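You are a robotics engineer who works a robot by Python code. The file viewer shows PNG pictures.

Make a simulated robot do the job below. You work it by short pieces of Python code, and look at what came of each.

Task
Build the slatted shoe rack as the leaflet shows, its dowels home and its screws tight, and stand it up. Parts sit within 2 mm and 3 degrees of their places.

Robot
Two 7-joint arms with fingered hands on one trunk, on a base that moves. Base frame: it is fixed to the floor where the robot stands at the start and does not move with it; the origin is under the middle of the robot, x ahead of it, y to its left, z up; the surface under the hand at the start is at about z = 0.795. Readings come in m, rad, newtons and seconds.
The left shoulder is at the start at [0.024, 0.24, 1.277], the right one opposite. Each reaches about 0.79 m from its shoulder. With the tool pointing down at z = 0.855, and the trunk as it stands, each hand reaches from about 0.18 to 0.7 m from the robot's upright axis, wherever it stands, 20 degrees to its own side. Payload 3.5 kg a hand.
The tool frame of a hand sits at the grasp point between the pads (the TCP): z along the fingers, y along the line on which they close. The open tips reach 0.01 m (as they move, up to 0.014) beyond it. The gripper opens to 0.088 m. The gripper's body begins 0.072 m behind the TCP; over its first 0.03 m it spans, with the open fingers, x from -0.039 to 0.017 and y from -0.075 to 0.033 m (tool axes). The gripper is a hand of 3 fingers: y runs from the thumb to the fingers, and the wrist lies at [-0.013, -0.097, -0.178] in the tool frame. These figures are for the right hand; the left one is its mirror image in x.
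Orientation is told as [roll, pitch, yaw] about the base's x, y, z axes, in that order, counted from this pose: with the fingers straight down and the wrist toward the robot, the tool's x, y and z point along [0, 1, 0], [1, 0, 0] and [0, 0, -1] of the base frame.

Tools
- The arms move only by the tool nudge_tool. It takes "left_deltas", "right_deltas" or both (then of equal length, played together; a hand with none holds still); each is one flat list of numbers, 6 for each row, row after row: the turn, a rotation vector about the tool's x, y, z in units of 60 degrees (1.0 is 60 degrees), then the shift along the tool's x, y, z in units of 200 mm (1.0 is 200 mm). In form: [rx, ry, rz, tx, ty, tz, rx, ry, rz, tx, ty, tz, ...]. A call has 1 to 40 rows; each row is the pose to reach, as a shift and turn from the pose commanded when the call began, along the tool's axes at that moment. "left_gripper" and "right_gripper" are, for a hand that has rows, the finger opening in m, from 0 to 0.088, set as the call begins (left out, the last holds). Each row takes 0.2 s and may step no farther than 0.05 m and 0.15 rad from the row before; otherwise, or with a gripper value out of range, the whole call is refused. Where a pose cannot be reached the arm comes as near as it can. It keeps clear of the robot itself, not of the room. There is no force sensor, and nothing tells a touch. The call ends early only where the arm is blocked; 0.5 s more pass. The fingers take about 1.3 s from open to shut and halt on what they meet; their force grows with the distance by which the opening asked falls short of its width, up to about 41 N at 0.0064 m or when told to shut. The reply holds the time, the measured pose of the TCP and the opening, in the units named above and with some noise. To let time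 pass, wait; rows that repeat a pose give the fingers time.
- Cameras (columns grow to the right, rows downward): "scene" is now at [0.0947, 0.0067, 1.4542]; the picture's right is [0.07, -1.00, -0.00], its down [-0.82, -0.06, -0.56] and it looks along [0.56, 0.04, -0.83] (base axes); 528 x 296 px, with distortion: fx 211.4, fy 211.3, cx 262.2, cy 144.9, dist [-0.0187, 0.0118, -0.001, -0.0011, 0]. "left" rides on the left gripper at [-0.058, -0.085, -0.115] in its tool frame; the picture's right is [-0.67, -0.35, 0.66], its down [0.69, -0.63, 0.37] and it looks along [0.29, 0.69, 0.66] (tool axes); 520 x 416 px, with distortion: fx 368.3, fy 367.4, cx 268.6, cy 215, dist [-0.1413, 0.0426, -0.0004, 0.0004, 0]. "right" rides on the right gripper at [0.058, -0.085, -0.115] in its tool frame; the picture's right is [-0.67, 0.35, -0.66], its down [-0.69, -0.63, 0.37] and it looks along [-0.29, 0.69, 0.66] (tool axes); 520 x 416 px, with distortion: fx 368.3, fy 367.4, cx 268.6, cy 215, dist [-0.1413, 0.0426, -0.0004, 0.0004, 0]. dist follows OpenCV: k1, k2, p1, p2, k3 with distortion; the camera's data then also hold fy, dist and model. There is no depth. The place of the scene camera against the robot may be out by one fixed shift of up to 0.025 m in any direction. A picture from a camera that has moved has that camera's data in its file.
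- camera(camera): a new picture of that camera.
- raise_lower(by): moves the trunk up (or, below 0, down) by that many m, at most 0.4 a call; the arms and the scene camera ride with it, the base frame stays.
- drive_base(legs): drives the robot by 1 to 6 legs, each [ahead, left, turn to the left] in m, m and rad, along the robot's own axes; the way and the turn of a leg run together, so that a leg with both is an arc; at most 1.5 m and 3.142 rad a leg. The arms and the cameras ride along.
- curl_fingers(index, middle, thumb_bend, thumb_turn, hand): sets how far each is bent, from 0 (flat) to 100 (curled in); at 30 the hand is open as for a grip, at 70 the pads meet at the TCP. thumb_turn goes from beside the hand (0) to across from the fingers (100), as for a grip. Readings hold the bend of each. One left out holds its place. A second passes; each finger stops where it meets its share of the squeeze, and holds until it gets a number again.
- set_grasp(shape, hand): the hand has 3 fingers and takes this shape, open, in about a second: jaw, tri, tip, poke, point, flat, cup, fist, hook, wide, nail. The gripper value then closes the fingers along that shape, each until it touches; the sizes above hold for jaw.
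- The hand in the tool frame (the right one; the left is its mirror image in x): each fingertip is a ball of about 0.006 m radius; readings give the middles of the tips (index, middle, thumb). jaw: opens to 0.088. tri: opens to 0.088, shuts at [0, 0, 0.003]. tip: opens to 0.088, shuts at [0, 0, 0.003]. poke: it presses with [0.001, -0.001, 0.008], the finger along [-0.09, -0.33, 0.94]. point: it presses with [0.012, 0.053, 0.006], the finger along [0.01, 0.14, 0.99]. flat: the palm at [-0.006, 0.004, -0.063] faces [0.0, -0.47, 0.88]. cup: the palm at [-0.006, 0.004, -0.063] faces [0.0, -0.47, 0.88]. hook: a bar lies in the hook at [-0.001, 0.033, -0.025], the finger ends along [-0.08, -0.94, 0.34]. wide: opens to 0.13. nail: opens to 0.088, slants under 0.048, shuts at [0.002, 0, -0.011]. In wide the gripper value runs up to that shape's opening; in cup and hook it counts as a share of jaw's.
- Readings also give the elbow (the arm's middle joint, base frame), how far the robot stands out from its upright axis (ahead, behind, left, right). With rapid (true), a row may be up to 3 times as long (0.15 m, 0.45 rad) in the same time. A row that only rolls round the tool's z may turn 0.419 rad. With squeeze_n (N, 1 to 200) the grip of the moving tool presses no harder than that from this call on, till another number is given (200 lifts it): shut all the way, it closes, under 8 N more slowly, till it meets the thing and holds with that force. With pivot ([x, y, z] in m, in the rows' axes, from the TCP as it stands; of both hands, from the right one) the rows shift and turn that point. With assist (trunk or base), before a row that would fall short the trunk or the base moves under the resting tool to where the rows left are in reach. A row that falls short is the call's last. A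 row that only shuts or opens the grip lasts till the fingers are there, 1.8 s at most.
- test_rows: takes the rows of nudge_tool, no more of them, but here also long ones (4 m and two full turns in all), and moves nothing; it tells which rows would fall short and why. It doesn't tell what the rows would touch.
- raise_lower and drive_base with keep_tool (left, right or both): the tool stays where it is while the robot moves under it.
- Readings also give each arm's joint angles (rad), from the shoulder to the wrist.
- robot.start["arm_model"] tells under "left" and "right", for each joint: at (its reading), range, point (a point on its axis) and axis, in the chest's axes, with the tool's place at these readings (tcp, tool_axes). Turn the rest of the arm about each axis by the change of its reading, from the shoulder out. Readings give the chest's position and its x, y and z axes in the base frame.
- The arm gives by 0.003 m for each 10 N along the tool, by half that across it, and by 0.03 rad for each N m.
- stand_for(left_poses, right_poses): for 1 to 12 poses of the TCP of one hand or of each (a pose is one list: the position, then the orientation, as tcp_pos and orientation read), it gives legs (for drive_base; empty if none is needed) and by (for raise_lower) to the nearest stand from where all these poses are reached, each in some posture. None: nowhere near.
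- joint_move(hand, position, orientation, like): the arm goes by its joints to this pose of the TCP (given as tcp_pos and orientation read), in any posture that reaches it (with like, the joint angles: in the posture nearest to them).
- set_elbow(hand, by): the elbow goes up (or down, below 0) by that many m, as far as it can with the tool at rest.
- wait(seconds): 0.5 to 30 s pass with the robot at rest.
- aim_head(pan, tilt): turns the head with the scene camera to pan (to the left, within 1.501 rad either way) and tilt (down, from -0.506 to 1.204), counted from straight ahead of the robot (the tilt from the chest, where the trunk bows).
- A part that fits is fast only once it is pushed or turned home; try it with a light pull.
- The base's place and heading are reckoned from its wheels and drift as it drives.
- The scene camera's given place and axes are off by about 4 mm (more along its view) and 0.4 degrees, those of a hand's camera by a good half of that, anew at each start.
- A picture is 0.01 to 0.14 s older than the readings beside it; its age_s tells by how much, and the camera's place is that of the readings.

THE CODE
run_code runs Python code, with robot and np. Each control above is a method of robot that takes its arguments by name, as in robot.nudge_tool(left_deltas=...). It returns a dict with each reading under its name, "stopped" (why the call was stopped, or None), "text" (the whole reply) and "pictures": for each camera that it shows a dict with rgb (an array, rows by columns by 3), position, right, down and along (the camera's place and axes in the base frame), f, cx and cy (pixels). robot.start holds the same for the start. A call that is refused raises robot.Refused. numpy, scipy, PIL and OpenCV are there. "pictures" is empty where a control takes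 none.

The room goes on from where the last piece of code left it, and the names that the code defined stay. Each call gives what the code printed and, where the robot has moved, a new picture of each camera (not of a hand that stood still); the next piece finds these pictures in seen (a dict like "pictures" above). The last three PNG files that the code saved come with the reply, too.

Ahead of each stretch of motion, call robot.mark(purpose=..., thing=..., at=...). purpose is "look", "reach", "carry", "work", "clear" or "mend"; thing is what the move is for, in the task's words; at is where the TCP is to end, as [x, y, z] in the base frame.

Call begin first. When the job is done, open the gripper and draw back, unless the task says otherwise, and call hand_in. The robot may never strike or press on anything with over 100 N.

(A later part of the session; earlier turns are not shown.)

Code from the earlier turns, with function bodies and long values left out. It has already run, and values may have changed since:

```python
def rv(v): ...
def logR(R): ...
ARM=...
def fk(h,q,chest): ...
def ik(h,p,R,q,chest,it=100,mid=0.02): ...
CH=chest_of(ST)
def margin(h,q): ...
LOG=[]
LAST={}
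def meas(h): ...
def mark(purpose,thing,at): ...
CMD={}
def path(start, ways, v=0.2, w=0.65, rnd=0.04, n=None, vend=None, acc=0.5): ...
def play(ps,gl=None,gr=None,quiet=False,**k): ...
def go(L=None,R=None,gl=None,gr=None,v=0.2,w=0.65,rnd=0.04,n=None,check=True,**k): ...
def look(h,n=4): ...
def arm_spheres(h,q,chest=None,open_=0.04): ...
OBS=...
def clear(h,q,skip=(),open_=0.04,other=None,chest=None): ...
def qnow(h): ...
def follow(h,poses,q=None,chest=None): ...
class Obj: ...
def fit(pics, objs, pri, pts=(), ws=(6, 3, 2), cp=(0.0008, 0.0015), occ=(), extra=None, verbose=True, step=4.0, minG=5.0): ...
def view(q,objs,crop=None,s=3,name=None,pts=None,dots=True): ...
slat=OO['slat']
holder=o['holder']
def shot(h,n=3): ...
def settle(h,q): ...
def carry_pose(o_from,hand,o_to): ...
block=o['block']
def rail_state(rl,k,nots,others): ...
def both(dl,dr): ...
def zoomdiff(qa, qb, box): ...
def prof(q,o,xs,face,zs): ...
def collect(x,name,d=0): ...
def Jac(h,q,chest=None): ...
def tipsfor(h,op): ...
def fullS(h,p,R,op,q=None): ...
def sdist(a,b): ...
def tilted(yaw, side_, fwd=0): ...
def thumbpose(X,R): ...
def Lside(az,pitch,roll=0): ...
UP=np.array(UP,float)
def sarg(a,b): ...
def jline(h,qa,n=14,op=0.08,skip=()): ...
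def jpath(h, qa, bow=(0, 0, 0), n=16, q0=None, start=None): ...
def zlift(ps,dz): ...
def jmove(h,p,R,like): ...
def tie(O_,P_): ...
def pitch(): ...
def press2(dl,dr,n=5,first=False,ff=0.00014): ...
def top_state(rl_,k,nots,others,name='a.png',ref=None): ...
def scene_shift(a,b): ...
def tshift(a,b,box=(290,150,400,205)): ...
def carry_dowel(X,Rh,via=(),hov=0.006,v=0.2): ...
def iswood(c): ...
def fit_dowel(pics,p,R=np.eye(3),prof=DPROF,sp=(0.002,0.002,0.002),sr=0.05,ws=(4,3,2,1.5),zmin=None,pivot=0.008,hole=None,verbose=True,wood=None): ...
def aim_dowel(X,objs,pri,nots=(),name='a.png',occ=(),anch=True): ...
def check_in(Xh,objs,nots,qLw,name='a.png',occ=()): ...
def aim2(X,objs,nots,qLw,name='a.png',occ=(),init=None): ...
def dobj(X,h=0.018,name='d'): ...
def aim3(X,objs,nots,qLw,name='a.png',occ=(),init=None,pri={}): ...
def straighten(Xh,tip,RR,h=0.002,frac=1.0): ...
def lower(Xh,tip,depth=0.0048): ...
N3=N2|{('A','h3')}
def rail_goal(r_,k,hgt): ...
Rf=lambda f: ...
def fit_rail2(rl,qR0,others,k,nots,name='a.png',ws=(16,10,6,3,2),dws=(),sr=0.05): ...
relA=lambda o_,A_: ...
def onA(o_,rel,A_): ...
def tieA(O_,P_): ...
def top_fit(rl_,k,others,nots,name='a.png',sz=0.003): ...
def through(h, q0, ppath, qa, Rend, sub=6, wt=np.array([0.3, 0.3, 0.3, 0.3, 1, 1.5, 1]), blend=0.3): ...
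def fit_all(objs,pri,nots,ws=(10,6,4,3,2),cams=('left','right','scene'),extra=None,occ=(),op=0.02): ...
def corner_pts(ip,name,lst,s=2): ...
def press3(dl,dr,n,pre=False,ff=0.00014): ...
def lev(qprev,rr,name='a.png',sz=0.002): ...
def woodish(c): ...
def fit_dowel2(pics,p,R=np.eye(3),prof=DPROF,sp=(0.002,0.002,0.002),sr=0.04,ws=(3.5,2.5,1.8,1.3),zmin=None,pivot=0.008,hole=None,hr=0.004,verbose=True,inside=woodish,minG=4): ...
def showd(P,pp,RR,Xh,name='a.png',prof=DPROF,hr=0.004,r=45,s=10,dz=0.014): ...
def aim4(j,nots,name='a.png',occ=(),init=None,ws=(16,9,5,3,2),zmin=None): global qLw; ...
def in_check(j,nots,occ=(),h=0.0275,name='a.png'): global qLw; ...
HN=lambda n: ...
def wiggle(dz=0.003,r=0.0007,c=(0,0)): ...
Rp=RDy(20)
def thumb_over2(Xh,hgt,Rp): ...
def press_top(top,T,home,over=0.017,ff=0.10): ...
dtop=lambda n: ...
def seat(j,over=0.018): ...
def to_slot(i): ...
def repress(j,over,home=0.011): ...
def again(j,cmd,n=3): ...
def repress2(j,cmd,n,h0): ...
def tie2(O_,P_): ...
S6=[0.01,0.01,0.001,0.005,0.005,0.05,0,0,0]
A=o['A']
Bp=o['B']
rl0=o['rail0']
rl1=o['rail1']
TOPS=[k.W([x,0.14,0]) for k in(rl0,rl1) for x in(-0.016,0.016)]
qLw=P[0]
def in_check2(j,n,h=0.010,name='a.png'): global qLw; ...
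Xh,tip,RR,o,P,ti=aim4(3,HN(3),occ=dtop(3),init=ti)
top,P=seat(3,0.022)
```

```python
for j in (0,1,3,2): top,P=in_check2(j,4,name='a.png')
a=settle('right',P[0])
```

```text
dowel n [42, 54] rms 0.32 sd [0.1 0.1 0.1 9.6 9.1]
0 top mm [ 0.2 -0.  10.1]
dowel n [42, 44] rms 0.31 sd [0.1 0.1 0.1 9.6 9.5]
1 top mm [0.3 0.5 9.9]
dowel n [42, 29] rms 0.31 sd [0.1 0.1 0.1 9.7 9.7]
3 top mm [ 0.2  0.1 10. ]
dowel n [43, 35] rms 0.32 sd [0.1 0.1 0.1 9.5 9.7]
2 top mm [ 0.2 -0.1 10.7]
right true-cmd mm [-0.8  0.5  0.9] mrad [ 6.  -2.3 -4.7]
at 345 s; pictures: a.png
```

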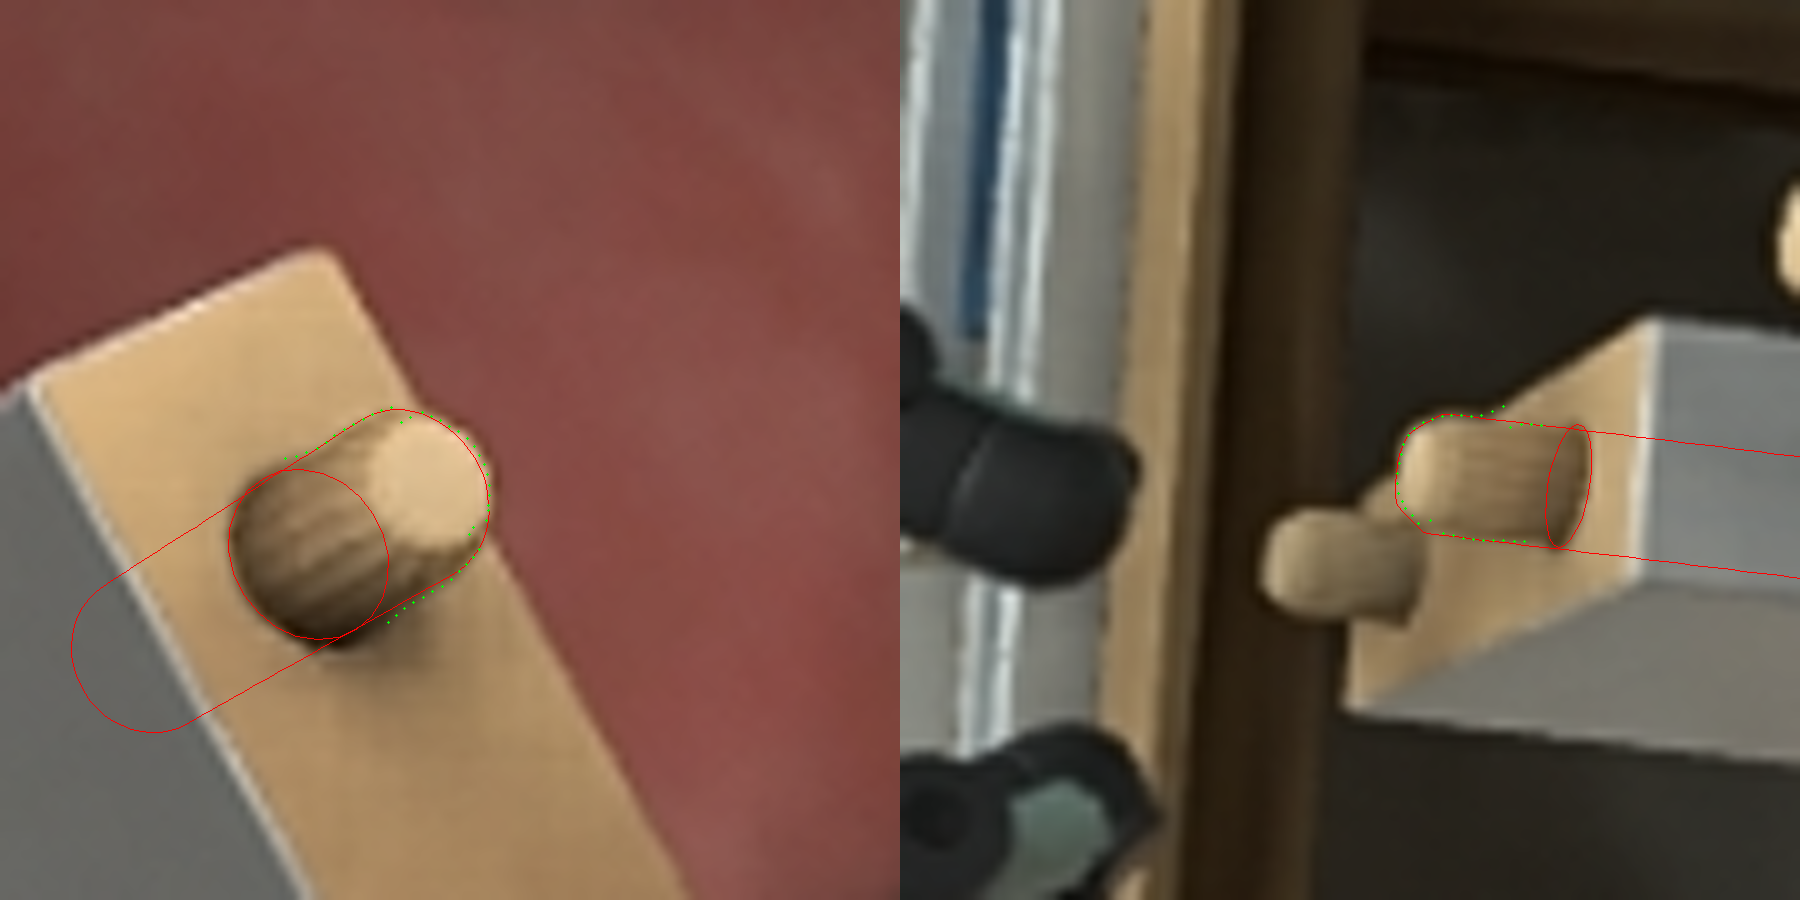

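```python
TH_=np.array([0,-0.015,0.009])
X=TOPS[2]; mark('work','dowel',X+[0,0,0.01]-Rp@TH_)
tg=X+[0,0,0.017]-Rp@TH_
go(R=[(tg,Rp)],v=0.1,quiet=True)
top,P=in_check2(2,4,h=0.0107,name='b.png'); a=settle('right',P[0]); T=a[0]+a[1]@TH_; print('thumb-top',((T-top)*1e3).round(1),LAST['right_fingertips'])
p0,R0=CMD['right']; p1=p0+(X-T)*[1,1,0]; cmd=-0.0105
assert np.linalg.norm(p1-p0)<0.003
pe=p1+[0.002,0,X[2]+cmd-T[2]]; s=(p1-[0,0,0.003],R0); off=meas('right')[0]-p0
r=play({'right':[s]+path(s,[(pe,R0)],v=0.04,acc=0.25)+[(pe,R0)]*2},quiet=True); print('gives mm',((meas('right')[0]-off-pe)*1e3).round(1),r['right_fingertips'][2],meas('right')[0])
if r['stopped']: CMD['right']=(meas('right')[0]-off,R0)
mark('clear','dowel',p1); go(R=[(p1+[0,0,0.005],R0)],v=0.1,check=False,quiet=True)
top,P=in_check2(2,4); settle('right',P[0])
```

```text
["right joints allow a turn about the tool's z of: [1.222, -2.443]"]
dowel n [39, 33] rms 0.38 sd [0.1 0.1 0.1 9.7 9.8]
2 top mm [ 0.2 -0.  10.7]
right true-cmd mm [ 0.6 -1.2 -0.4] mrad [ 6.  -0.7 -4.2]
thumb-top [ 0.3 -1.1  5.9] [[0.005, 0.0143, 0.0032], [-0.0096, 0.0135, 0.003], [-0.0002, -0.0156, 0.0031]]
["right joints allow a turn about the tool's z of: [1.222, -2.618]"]
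gives mm [-4.2  2.1 21.1] [-0.001, -0.0119, 0.0022] [0.4951 0.3194 1.1129]
STOPPED: stopped in row 1 (right hand): the arm was blocked; the commanded pose is now the measured one
["right joints allow a turn about the tool's z of: [1.222, -2.443]", 'stopped in row 1 (right hand): the arm was blocked; the commanded pose is now the measured one']
dowel n [8, 18] rms 0.29 sd [0.1 0.1 0.3 9.9 9.8]
2 top mm [-0.1 -0.2 11.8]
right true-cmd mm [  4.6   3.9 -14. ] mrad [ 1.8 11.5 -7.9]
at 349 s; pictures: scene, right, left, b.png, a.png
```

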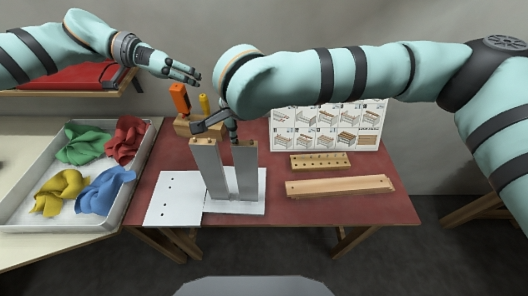

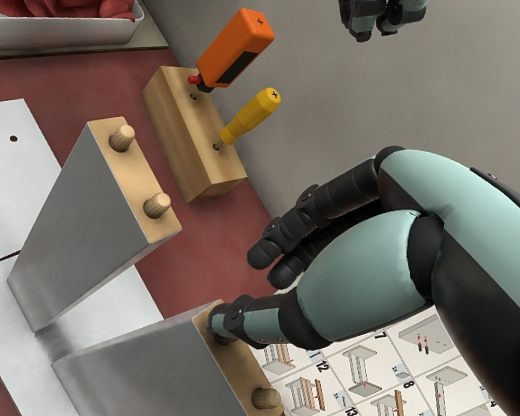

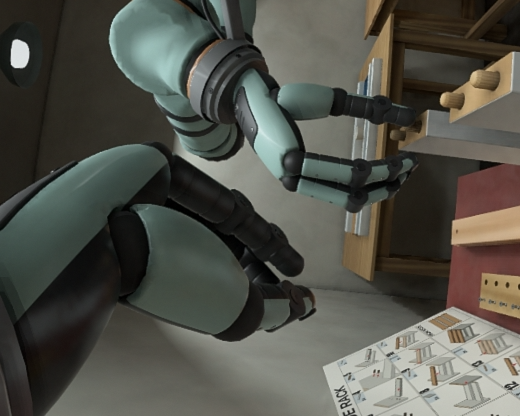

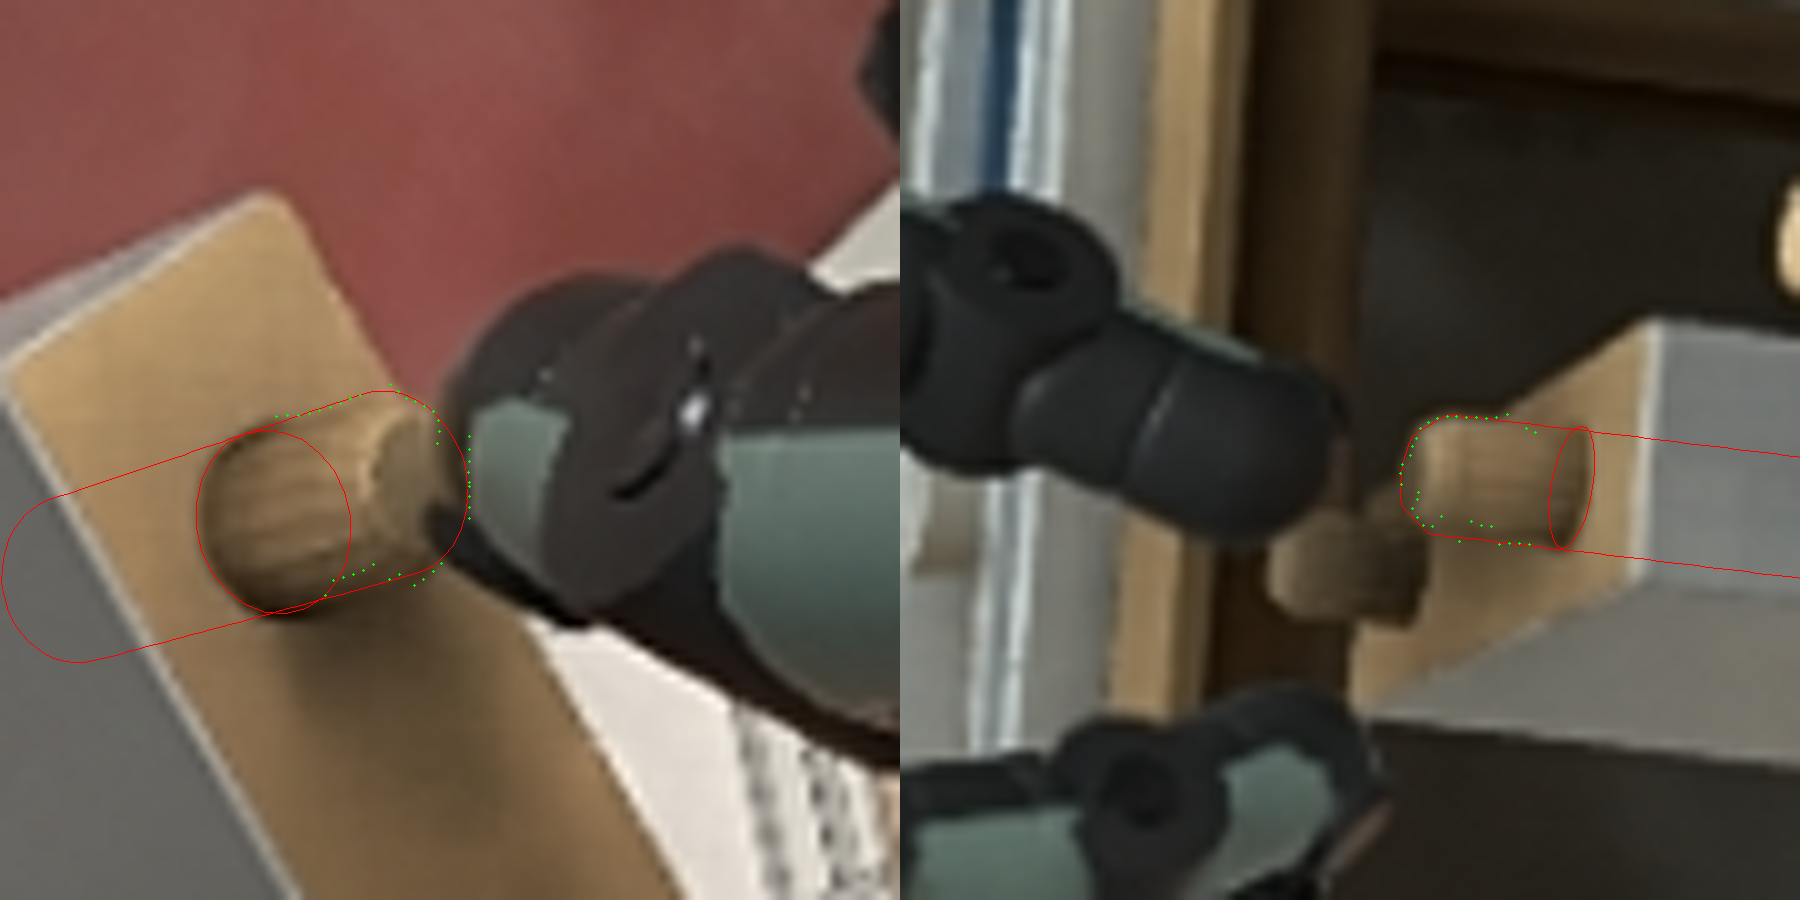

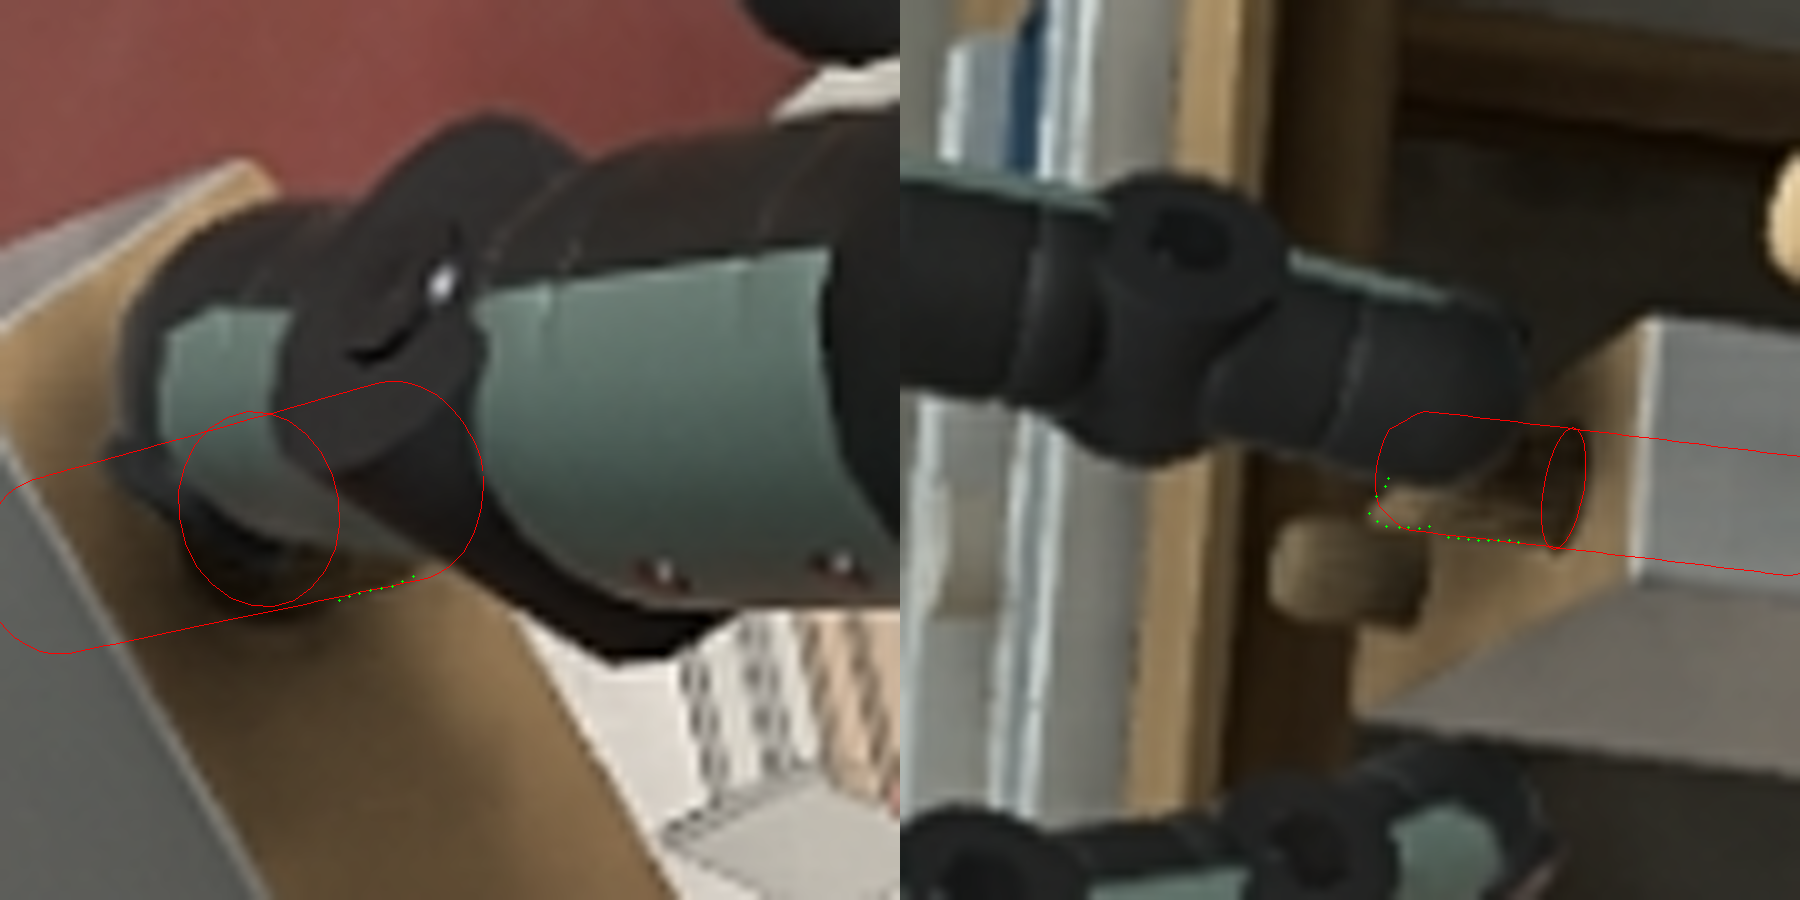

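```python
print(LOG[-1]['text']); print(meas('right'),CMD['right'])
def refit_tower(freeB=True,extra_objs=(),nots=(),op=0.016,ws=(8,5,3,2),show=True):
    global A,Bp,rl0,rl1,TOPS,qLw
    qs=[shot('left',3),shot('right',3),look('scene',4)]
    qs[2]['cam']='scene'; qs[2]['cp']=(0.006,0.008); qs[2]['S']=np.concatenate([arm_spheres(h,qnow(h),open_=op) for h in('left','right')])
    for q in qs[:2]: q['cp']=(0.002,0.004)
    for q in qs: q['not']=N3|HN(4)|set(nots)
    pri={'A':[0.005,0.005,0,0,0,0.03,0,0,0],'rail0':S6,'rail1':S6}
    if freeB: pri['B']=[0.003,0.003,0,0,0,0.02,0,0,0]
    o,P=fit(qs,[A,rl0,rl1,Bp,holder,slat,block]+list(extra_objs),pri,ws=ws,extra=tie2,minG=3,occ=dtop(4))
    if show: view(P[0],o,s=2,name='a.png'); view(P[1],o,s=2,name='b.png'); view(P[2],o,s=3,name='c.png',dots=False)
    return o,P
o,P=refit_tower()
```

```text
clock: 348.8
left_tcp_pos: [0.6431, 0.3067, 1.1773]
left_orientation: [0.735, -0.444, -2.478]
left_grip_width: 0.0033
left_shape: jaw
left_bend: [67.0, 69.0, 68.0, 100.0]
left_fingertips: [[-0.0049, 0.0079, 0.0041], [0.0097, 0.0079, 0.0036], [0.0003, -0.0086, 0.0028]]
left_joint angles: [1.258, 1.094, -1.182, 1.395, -0.672, 1.375, 0.546]
left_elbow: [0.4505, 0.6495, 1.2867]
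right_tcp_pos: [0.5473, 0.2381, 1.1093]
right_orientation: [0.006, 0.009, 0.193]
right_grip_width: 0.0113
right_shape: jaw
right_bend: [63.0, 63.0, 66.0, 97.0]
right_fingertips: [[0.0052, 0.0134, 0.0036], [-0.0091, 0.013, 0.0033], [0.0048, -0.0193, 0.005]]
right_joint angles: [1.529, 0.56, -1.286, 1.955, 1.452, -1.688, 1.911]
right_elbow: [0.4094, -0.0767, 1.2962]
right joints allow a turn about the tool's z of: [1.222, -2.443]
trunk travel left (down, up): [-0.354, 0.1]
robot x, y, heading: [0.1239, 0.255, -0.165]
stands out: [0.577, 0.247, 0.508, 0.335]
chest position: [0.1079, 0.2611, 1.279]
chest axes: [[0.9861, -0.1626, -0.0341], [0.1627, 0.9867, -0.0016], [0.0339, -0.004, 0.9994]]
head pan, tilt: [-0.002, 0.852]
stopped in row 1 (right hand): the arm was blocked; the commanded pose is now the measured one
(array([0.5025, 0.3221, 1.1093]), array([[-0.3454,  0.9384, -0.0105],
       [ 0.9384,  0.3454,  0.0025],
       [ 0.006 , -0.009 , -0.9999]])) (array([0.5035, 0.322 , 1.1087]), array([[-0.342 ,  0.9397,  0.    ],
       [ 0.9397,  0.342 ,  0.    ],
       [ 0.    ,  0.    , -1.    ]]))
n 1044 rms px 0.34
  A p [0.5221 0.3401 0.8033] z-axis [0. 0. 1.] x-axis [ 0.9983 -0.0589  0.    ] dim [170. 190.  18.] | d [ 0.   0.4  0.   0.   0.  -0.6] sd [0.3 0.4 0.  0.  0.  1.8 0.  0.  0. ]
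  rail0 p [0.4891 0.3882 0.9523] z-axis [-0.9981  0.0611 -0.0007] x-axis [-0.0611 -0.9981  0.0005] dim [ 57.8 279.9  17.9] | d [-0.   0.5 -0.5 -1.2 -0.2 -0.1] sd [0.3 0.4 0.2 0.9 0.8 1.8 0.  0.  0. ]
  rail1 p [0.4839 0.2969 0.9526] z-axis [-0.9982  0.0596  0.0019] x-axis [-0.0596 -0.9982  0.0036] dim [ 57.8 280.   18. ] | d [ 0.1  0.3  0.4  0.8  1.7 -1.4] sd [0.3 0.4 0.2 0.9 0.8 1.8 0.  0.  0. ]
  B p [0.4968 0.5246 0.8027] z-axis [0. 0. 1.] x-axis [-0.0017 -1.      0.    ] dim [170. 190.  18.] | d [-0.1  0.1  0.   0.   0.  -0.1] sd [0.3 0.4 0.  0.  0.  2.8 0.  0.  0. ]
  cam left [ 2.7  2.3  4.4  0.2 -2.9 -4.9]
  cam right [-2.3 -3.2  1.4 -7.5  1.2  4.4]
  cam scene [-12.4  -0.    4.9   0.8  14.8   2.9]
at 349 s; pictures: a.png, b.png, c.png
```

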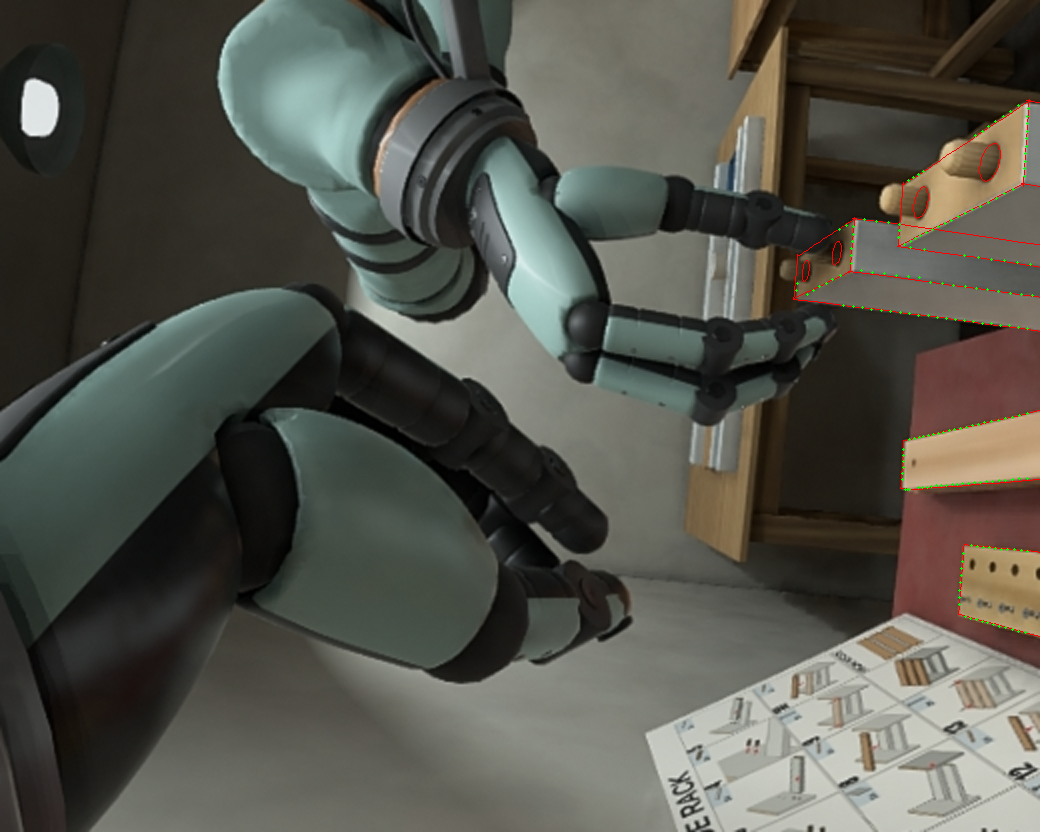

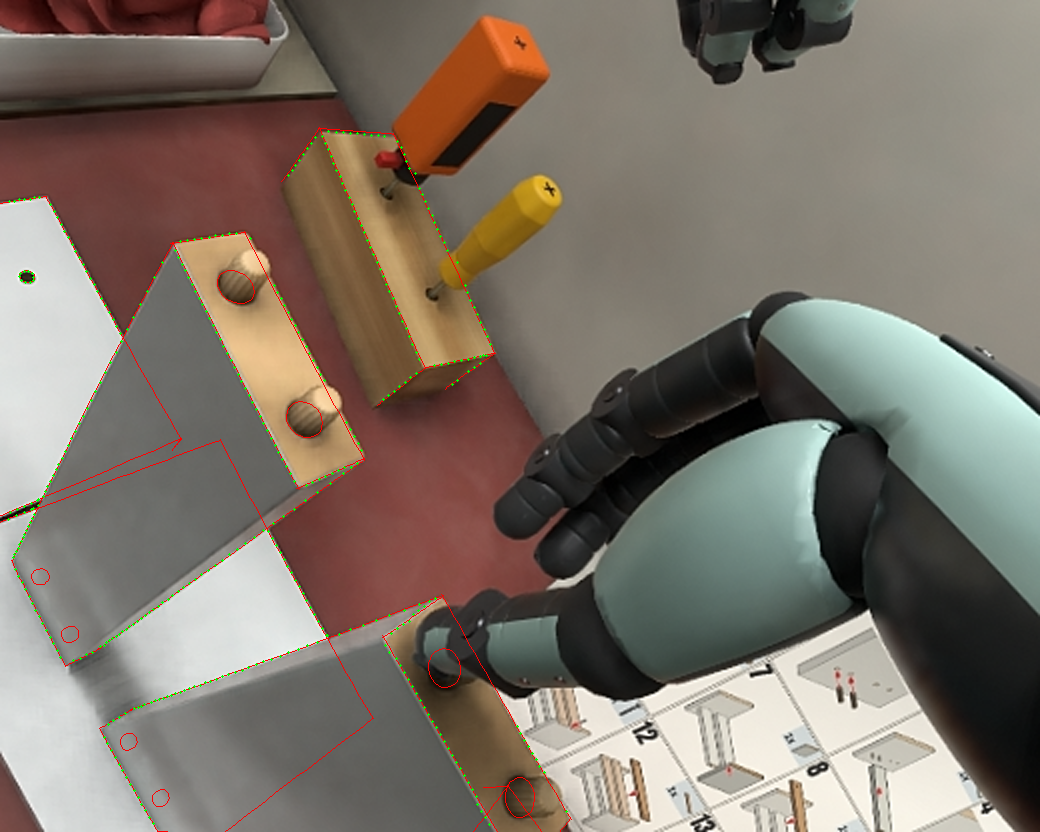

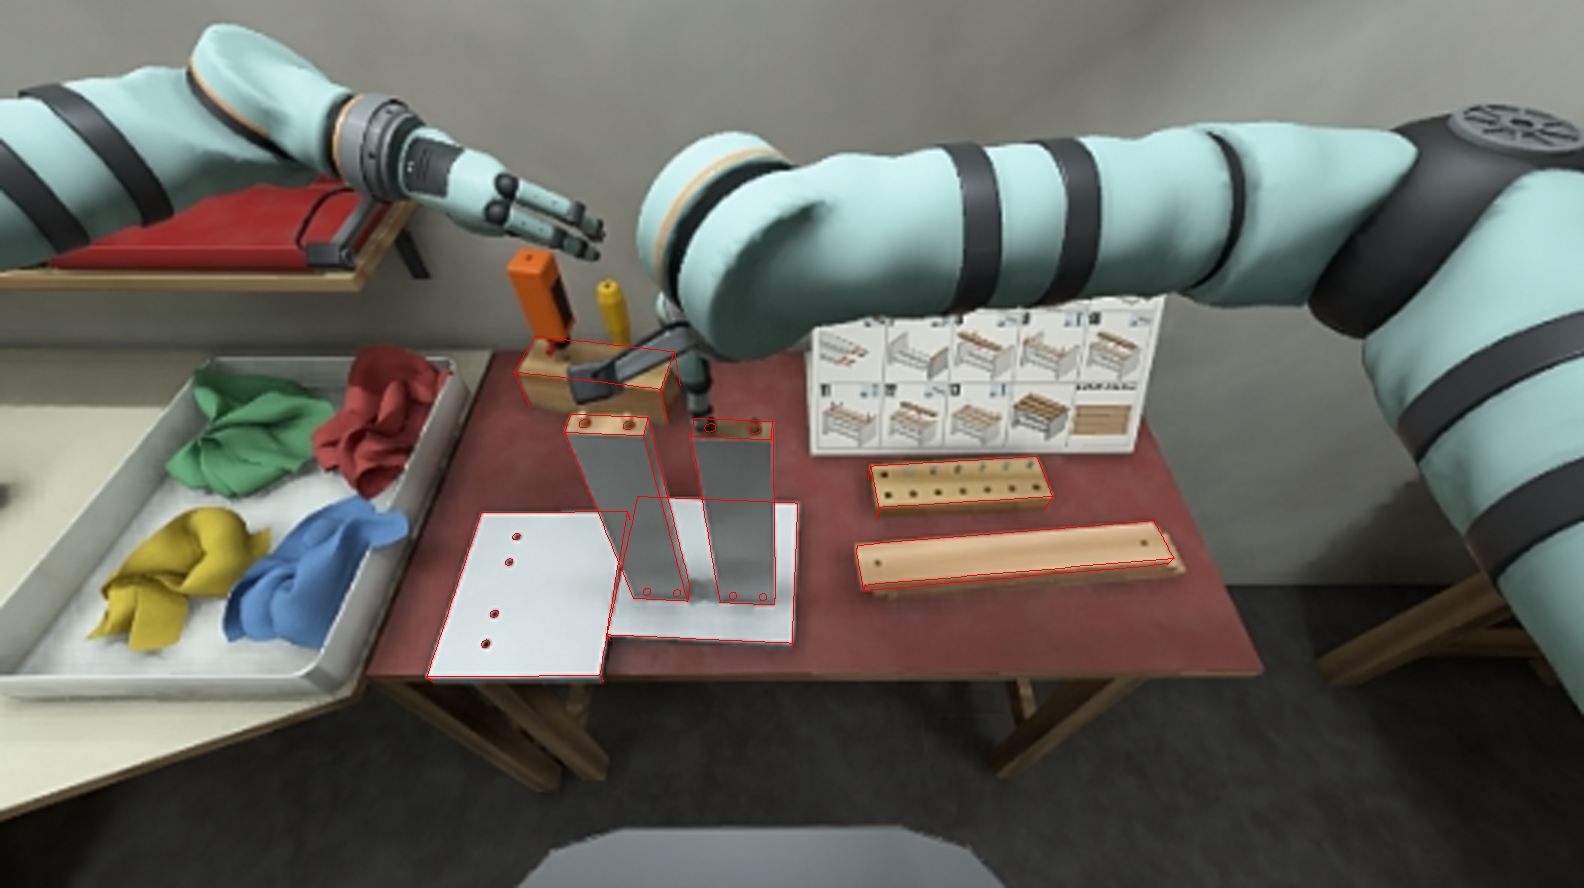

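```python
A=o['A']; Bp=o['B']; rl0=o['rail0']; rl1=o['rail1']
TOPS=[k.W([x,0.14,0]) for k in(rl0,rl1) for x in(-0.016,0.016)]
for k in(A,Bp,rl0,rl1): OBS[k.name]=k.box()
qLw=P[0]; settle('left',P[0]); settle('right',P[1])
print(ARM['left']['rng'],ARM['right']['rng'],CH)
print(fk('left',qnow('left'),CH)[2])
```

```text
left true-cmd mm [ 3.4  1.2 -2.2] mrad [-7.   5.7 -1.4]
right true-cmd mm [0.2 0.5 0.3] mrad [ 1.  12.2 -3.8]
[[-1.1519  2.9671]
 [-0.4014  2.5656]
 [-2.5656  2.5656]
 [ 0.0349  2.5133]
 [-2.8623  2.8623]
 [-2.8623  2.8623]
 [-3.002   3.002 ]] [[-1.1519  2.9671]
 [-0.4014  2.5656]
 [-2.5656  2.5656]
 [ 0.0349  2.5133]
 [-2.8623  2.8623]
 [-2.8623  2.8623]
 [-3.002   3.002 ]] (array([0.065 , 0.2749, 1.279 ]), array([[ 0.9994,  0.0037,  0.0341],
       [-0.0037,  1.    ,  0.0015],
       [-0.0341, -0.0016,  0.9994]]))
[[0.1038 0.4473 1.2786]
 [0.1234 0.5106 1.2911]
 [0.1838 0.5776 1.2895]
 [0.3463 0.7149 1.2839]
 [0.4391 0.691  1.2777]
 [0.6036 0.5882 1.2647]
 [0.5956 0.536  1.2494]]
at 349 s; pictures: none, as the robot has not moved
```

```python
p,R,pts,axs=fk('left',qnow('left'),CH); print('q7 axis in tool',R.T@axs[6],'pt',R.T@(pts[6]-p),'q6 pt',R.T@(pts[5]-p))
def sols(h,p,R,chest=None,n=60,seed=0,mm=0.15):
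    rng=np.random.default_rng(seed); out=[]; lo,hi=ARM[h]['rng'].T
    for i in range(n):
        q0=lo+(hi-lo)*rng.random(7); q0[:4]=[rng.uniform(-.5,1.8),rng.uniform(0.1,1.4),rng.uniform(-1.6,1.),rng.uniform(.6,2.2)]
        q,e=ik(h,p,R,q0,chest or CH,60)
        if e<1e-3 and margin(h,q)>mm and all(np.abs(q-k).max()>0.45 for k in out): out.append(q)
    return out
def Rzy(z,y):
    z=np.array(z,float); z/=np.linalg.norm(z); y=np.array(y,float); y=y-z*(y@z); y/=np.linalg.norm(y); return np.array([np.cross(y,z),y,z]).T
Bg=Obj('B',A.p+[0,0,0.298],A.R@np.diag([1,-1,-1.]),Bp.dim,Bp.holes)
Bs=Bp.copy(); Bs.p=Bp.p+[-0.068,0.008,0]
for nm,y in(('palm up',-UP),('palm down',UP)):
  for dzc in(0,-0.15):
    ch=(CH[0]+[0,0,dzc],CH[1]); g=(Bs.W([0,-0.045,0]),Rzy([1,0,0],y)); e=carry_pose(Bs,g,Bg)
    print(nm,dzc,'start',g[0].round(3))
    for q in sols('left',*g,chest=ch): print('   ',q.round(2),'elbow',fk('left',q,ch)[2][3].round(2),clear('left',q,skip=('B','table'),open_=0.02,chest=ch))
    print('  end',e[0].round(3))
    for q in sols('left',*e,chest=ch): print('   ',q.round(2),'elbow',fk('left',q,ch)[2][3].round(2),clear('left',q,skip=('B','rail0'),open_=0.02,chest=ch))
```

```text
q7 axis in tool [ 0.     -0.6018 -0.7986] pt [ 0.0127 -0.0638 -0.1339] q6 pt [ 0.0127 -0.0969 -0.1778]
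palm up 0 start [0.384 0.533 0.803]
    [-0.48  0.44 -0.47  1.86  2.33  0.54  0.9 ] elbow [-0.03  0.62  1.03] (0.094, 'A')
    [-0.08  0.86 -1.09  1.88  2.04  1.06  1.47] elbow [0.09 0.73 1.06] (0.094, 'A')
    [-0.46  0.48 -0.51  1.86 -0.56 -0.58 -1.87] elbow [-0.02  0.63  1.03] (0.094, 'A')
    [-0.61 -0.12 -0.02  1.85  0.52 -0.42  2.68] elbow [-0.05  0.47  1.02] (0.094, 'A')
    [-0.05  0.87 -1.13  1.88 -0.52 -1.09 -1.06] elbow [0.1  0.73 1.06] (0.094, 'A')
    [ 0.85  0.73 -2.31  1.87  0.07 -1.81 -0.05] elbow [0.31 0.67 1.12] (0.094, 'A')
    [ 0.88  0.7  -2.36  1.87  2.09  1.84  1.98] elbow [0.32 0.66 1.12] (0.094, 'A')
    [ 0.39  0.93 -1.7   1.89 -0.31 -1.45 -0.61] elbow [0.2  0.73 1.09] (0.094, 'A')
    [-0.58  0.16 -0.23  1.85 -0.12 -0.38 -2.72] elbow [-0.05  0.55  1.02] (0.094, 'A')
    [-0.56  0.24 -0.29  1.86  2.66  0.41  0.45] elbow [-0.05  0.57  1.02] (0.094, 'A')
  end [0.525 0.385 1.101]
    [ 0.57  0.61 -0.64  1.21 -0.55  1.68  0.7 ] elbow [0.29 0.66 1.08] (0.058, 'rail1')
    [ 0.59  0.64 -0.7   1.21 -2.62 -1.68 -1.46] elbow [0.29 0.66 1.08] (0.058, 'rail1')
    [ 0.95  0.83 -1.45  1.22  0.04  1.86  0.18] elbow [0.34 0.68 1.17] (0.058, 'rail1')
    [ 0.52 -0.06  0.47  1.2  -1.94  2.27  0.98] elbow [0.27 0.49 1.02] (0.058, 'rail1')
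    [ 0.45  0.3  -0.1   1.2  -1.17  1.83  0.97] elbow [0.26 0.59 1.03] (0.058, 'rail1')
    [ 1.19  0.81 -1.91  1.22  0.21  2.11 -0.11] elbow [0.37 0.66 1.21] (0.058, 'rail1')
    [ 0.93  0.83 -1.42  1.22 -1.95 -1.85 -1.77] elbow [0.34 0.68 1.16] (0.058, 'rail1')
palm up -0.15 start [0.384 0.533 0.803]
  end [0.525 0.385 1.101]
    [ 0.67  0.82 -0.57  1.59 -0.23  1.25  1.  ] elbow [0.3  0.7  0.98] (0.058, 'rail1')
    [ 0.68  0.84 -0.61  1.59 -2.64 -1.26 -1.47] elbow [0.3  0.7  0.99] (0.058, 'rail1')
    [ 1.28  1.11 -1.59  1.61  0.4   1.64  0.28] elbow [0.34 0.72 1.13] (0.058, 'rail1')
    [ 0.72 -0.21  0.68  1.59 -2.01  2.12  1.53] elbow [0.31 0.44 0.91] (0.058, 'rail1')
    [ 0.53  0.36 -0.01  1.58 -1.02  1.41  1.49] elbow [0.28 0.6  0.9 ] (0.058, 'rail1')
    [ 0.6  -0.02  0.4   1.58  2.64 -1.8  -0.41] elbow [0.29 0.5  0.89] (0.058, 'rail1')
    [ 1.17  1.11 -1.43  1.61 -1.88 -1.55 -1.85] elbow [0.34 0.72 1.11] (0.058, 'rail1')
    [ 0.95  1.05 -1.08  1.6   0.19  1.4   0.59] elbow [0.32 0.73 1.06] (0.058, 'rail1')
    [ 0.57  0.06  0.31  1.58 -1.5   1.71  1.61] elbow [0.29 0.52 0.88] (0.058, 'rail1')
palm down 0 start [0.384 0.533 0.803]
    [-0.03  0.11 -0.23  0.51 -0.55  2.23 -0.81] elbow [0.11 0.54 0.98] (0.097, 'table2')
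    [ 0.13  0.3  -1.24  0.52  0.16  2.57 -1.26] elbow [0.14 0.58 0.98] (0.097, 'table2')
    [-0.04  0.05  0.01  0.51 -2.33 -2.22 -2.3 ] elbow [0.11 0.53 0.98] (0.097, 'table2')
    [ 0.02  0.22 -0.72  0.52 -0.16  2.34 -1.  ] elbow [0.12 0.56 0.98] (0.097, 'table2')
    [-0.01 -0.06  0.49  0.51 -1.24  2.26 -0.64] elbow [0.12 0.51 0.98] (0.097, 'table2')
    [ 0.07  0.27 -0.98  0.52 -1.25 -2.44 -2.39] elbow [0.13 0.57 0.98] (0.097, 'table2')
    [ 0.06 -0.14  0.93  0.52 -1.7   2.37 -0.62] elbow [0.13 0.49 0.98] (0.097, 'table2')
  end [0.525 0.385 1.101]
    [ 0.75  1.02 -0.69  1.77 -1.52  1.32 -1.4 ] elbow [0.29 0.74 1.18] (0.054, 'rail1')
    [ 0.55  0.65 -0.23  1.76 -2.1   1.85 -1.52] elbow [0.28 0.67 1.09] (0.054, 'rail1')
    [ 0.82  1.08 -0.82  1.77  2.41 -1.22  2.4 ] elbow [0.3  0.74 1.2 ] (0.054, 'rail1')
    [ 0.58  0.74 -0.31  1.76  2.23 -1.73  2.73] elbow [0.28 0.69 1.1 ] (0.054, 'rail1')
    [ 1.84  1.1  -2.28  1.77  0.01  0.78 -2.26] elbow [0.35 0.69 1.39] (0.054, 'rail1')
    [ 1.26  1.23 -1.46  1.79 -0.86  0.89 -1.62] elbow [0.32 0.74 1.29] (0.054, 'rail1')
palm down -0.15 start [0.384 0.533 0.803]
    [-0.51  0.19 -0.19  1.65 -0.19  1.32 -0.44] elbow [-0.04  0.56  0.86] (0.097, 'table2')
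    [ 0.03  0.86 -1.24  1.68  0.42  2.12 -1.51] elbow [0.12 0.72 0.91] (0.097, 'table2')
    [-0.5  -0.22  0.22  1.65 -0.8   1.38  0.01] elbow [-0.02  0.45  0.86] (0.097, 'table2')
    [ 0.35  0.89 -1.69  1.68  0.25  2.66 -1.99] elbow [0.19 0.73 0.93] (0.077, 'table2')
    [-0.34  0.59 -0.64  1.66  0.27  1.58 -0.97] elbow [0.01 0.67 0.88] (0.097, 'table2')
    [-0.51  0.18 -0.18  1.65 -2.6  -1.32 -2.83] elbow [-0.04  0.56  0.86] (0.097, 'table2')
  end [0.525 0.385 1.101]
    [ 0.96  1.05 -0.49  1.8  -1.53  1.59 -1.23] elbow [0.32 0.73 1.08] (0.054, 'rail1')
    [ 1.1   1.2  -0.75  1.81  2.65 -1.39  2.67] elbow [0.31 0.75 1.13] (0.054, 'rail1')
    [ 1.66  1.36 -1.55  1.82 -0.74  1.08 -1.51] elbow [0.3  0.74 1.23] (0.054, 'rail1')
    [ 0.83  0.68 -0.1   1.79 -2.1   2.12 -1.34] elbow [0.34 0.67 1.  ] (0.054, 'rail1')
    [ 0.83  0.53  0.04  1.79  2.55 -2.4  -2.83] elbow [0.35 0.63 0.98] (0.054, 'rail1')
    [ 1.24  1.28 -0.97  1.82 -1.11  1.27 -1.32] elbow [0.31 0.75 1.16] (0.054, 'rail1')
at 349 s; pictures: none, as the robot has not moved
```

```python
p0,R0=CMD['right']; mark('clear','dowel',p0+[0,0,0.03])
go(R=[(p0+[-0.001,0.002,0.012],R0),(p0+[-0.002,0.0,0.03],R0)],v=0.08,check=False)
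for j in (3,2): top,P=in_check2(j,4,name='a.png')
settle('right',P[0]); print(LAST['right_fingertips'])
```

```text
right n 5 at [0.4977 0.3193 1.1406] err mm [-4.1 -3.3  1.6] rot [ 0.005 -0.     0.004] grip 0.0137 q [ 1.59  0.59 -1.25  1.97  1.53 -1.71  1.92]
["right joints allow a turn about the tool's z of: [1.222, -2.443]"]
dowel n [39, 29] rms 0.30 sd [0.1 0.1 0.1 9.7 9.7]
3 top mm [ 0.3  0.3 10.1]
dowel n [37, 31] rms 0.38 sd [0.1 0.1 0.1 9.8 9.8]
2 top mm [0.  0.8 9.9]
right true-cmd mm [-2.6 -0.9  0.9] mrad [ 3.7  3.6 -0.6]
[[0.0052, 0.0134, 0.0036], [-0.0091, 0.013, 0.0033], [-0.0003, -0.015, 0.0029]]
at 350 s; pictures: scene, right, left, a.png
```

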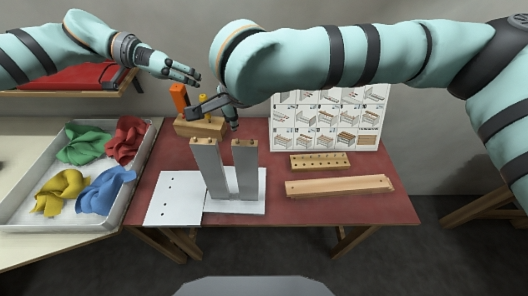

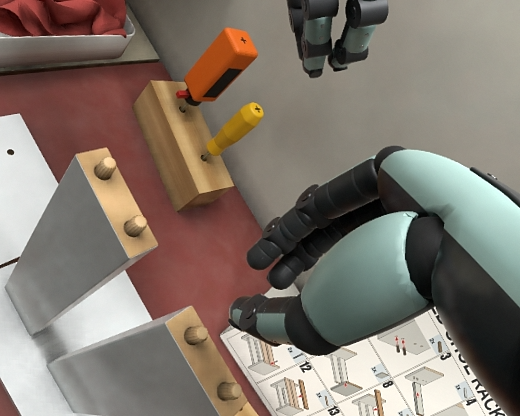

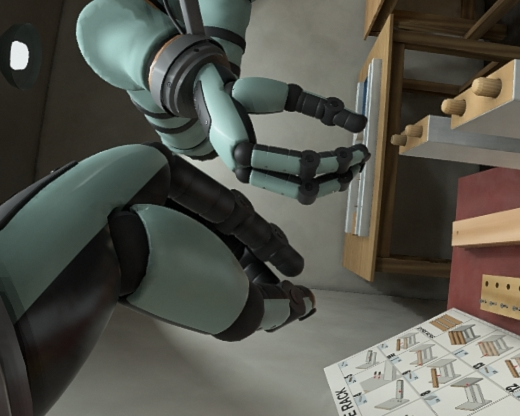

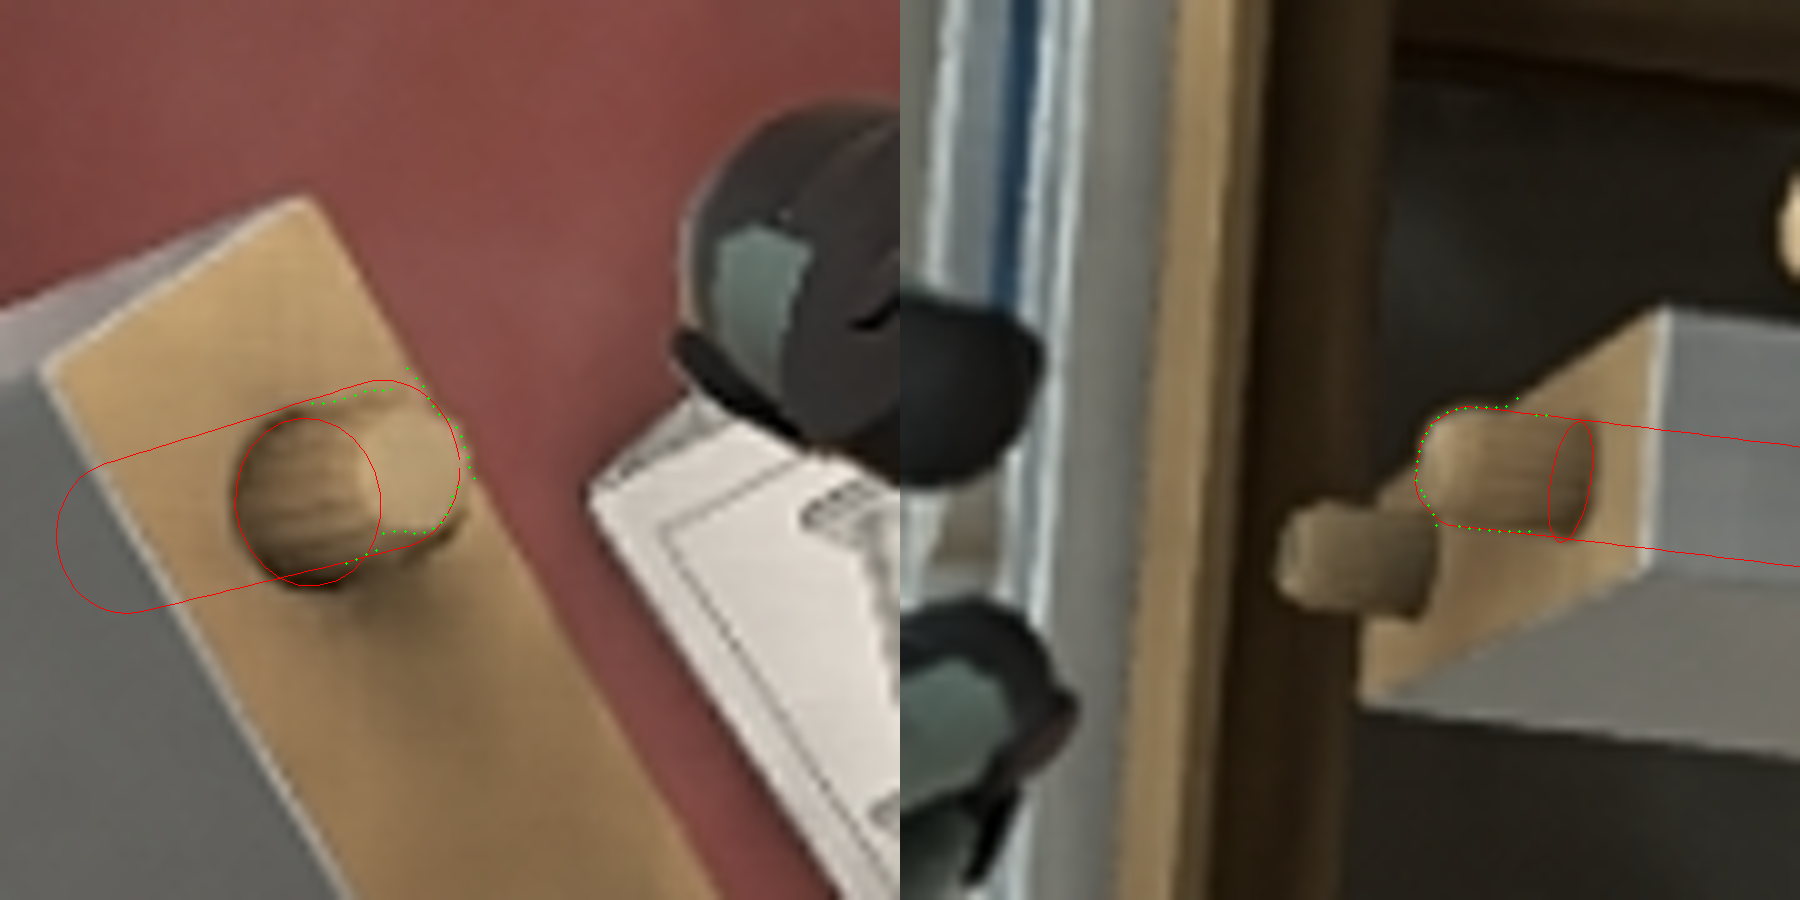

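```python
Rk=tilted(0,0,15); FT=np.array([0.002,0.036,0.003])
far=Bp.W([0,0.095,0]); hk=np.array([far[0]+0.014,far[1]-0.002,0.8045])-Rk@FT
pL0,RL0=CMD['left']
ps1=path(CMD['left'],[(np.array([0.59,0.50,1.10]),rv(0.35*logR(Rk@RL0.T))@RL0),(hk+[0,0,0.10],Rk),(hk+[0,0,0.025],Rk)],v=0.24,rnd=0.06)
Q1,E1=follow('left',ps1); print(len(ps1),E1.max(),Q1[-1].round(2),[clear('left',q,open_=0.06,other=arm_spheres('right',qnow('right'),open_=0.016)) for q in Q1])
ps2=path(ps1[-1],[(hk,Rk),(hk+[-0.084,0.002,0],Rk)],v=0.06,rnd=0.004)
Q2,E2=follow('left',ps2,Q1[-1]); print(len(ps2),E2.max(),Q2[-1].round(2))
Rs0=Rzy([1,0,0],-UP); g0=np.array([0.374,far[1],0.803])
pre=g0+[-0.075,0,0]
for q in sols('left',pre,Rs0): print('   ',q.round(2),'elbow',fk('left',q,CH)[2][3].round(2))
print(fk('left',Q2[-1],CH)[2][3])
```

```text
23 0.00014570670247090206 [ 1.56  0.67 -2.47  1.44  1.05 -0.33  1.84] [(0.044, 'other'), (0.05, 'other'), (0.061, 'other'), (0.074, 'other'), (0.088, 'rail0'), (0.089, 'rail0'), (0.093, 'rail0'), (0.098, 'rail0'), (0.1, 'rail0'), (0.102, 'rail0'), (0.104, 'rail0'), (0.107, 'rail0'), (0.106, 'rail0'), (0.091, 'rail0'), (0.075, 'rail0'), (0.061, 'rail0'), (0.047, 'rail0'), (0.037, 'rail0'), (0.028, 'rail0'), (0.022, 'rail0'), (0.021, 'rail0'), (0.021, 'rail0'), (0.016, 'B')]
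12 8.631274666156017e-05 [ 1.38  0.87 -2.25  1.73  0.7  -0.66  2.12]
    [-0.84 -0.02 -0.13  1.9  -2.59  0.22 -0.75] elbow [-0.11  0.48  1.06]
    [-0.18  0.89 -1.24  1.94  1.78  1.22  1.55] elbow [0.05 0.73 1.07]
    [-0.72  0.41 -0.47  1.91 -0.92 -0.42 -1.75] elbow [-0.1   0.6   1.06]
    [-0.68  0.48 -0.54  1.91  1.94  0.51  1.27] elbow [-0.09  0.62  1.06]
    [-0.86 -0.18 -0.01  1.9   1.06 -0.36  2.04] elbow [-0.1   0.44  1.06]
    [-0.8   0.2  -0.3   1.91  2.47  0.22  0.66] elbow [-0.11  0.54  1.06]
    [-0.84 -0.01 -0.15  1.9   0.6  -0.21  2.57] elbow [-0.11  0.48  1.06]
    [-0.19  0.89 -1.22  1.94 -0.7  -1.21 -0.93] elbow [0.05 0.73 1.07]
    [ 0.68  0.69 -2.36  1.92  0.11 -2.09  0.06] elbow [0.27 0.67 1.08]
    [ 0.49  0.83 -2.09  1.93  1.78  1.87  1.71] elbow [0.22 0.71 1.08]
    [-0.86 -0.24  0.03  1.9  -2.22  0.42 -1.39] elbow [-0.1   0.42  1.06]
    [ 0.21  0.92 -1.73  1.94 -0.43 -1.59 -0.56] elbow [0.15 0.74 1.08]
    [-0.81  0.15 -0.26  1.91 -0.33 -0.19 -2.67] elbow [-0.12  0.53  1.06]
[0.3788 0.6645 1.2627]
at 350 s; pictures: none, as the robot has not moved
```

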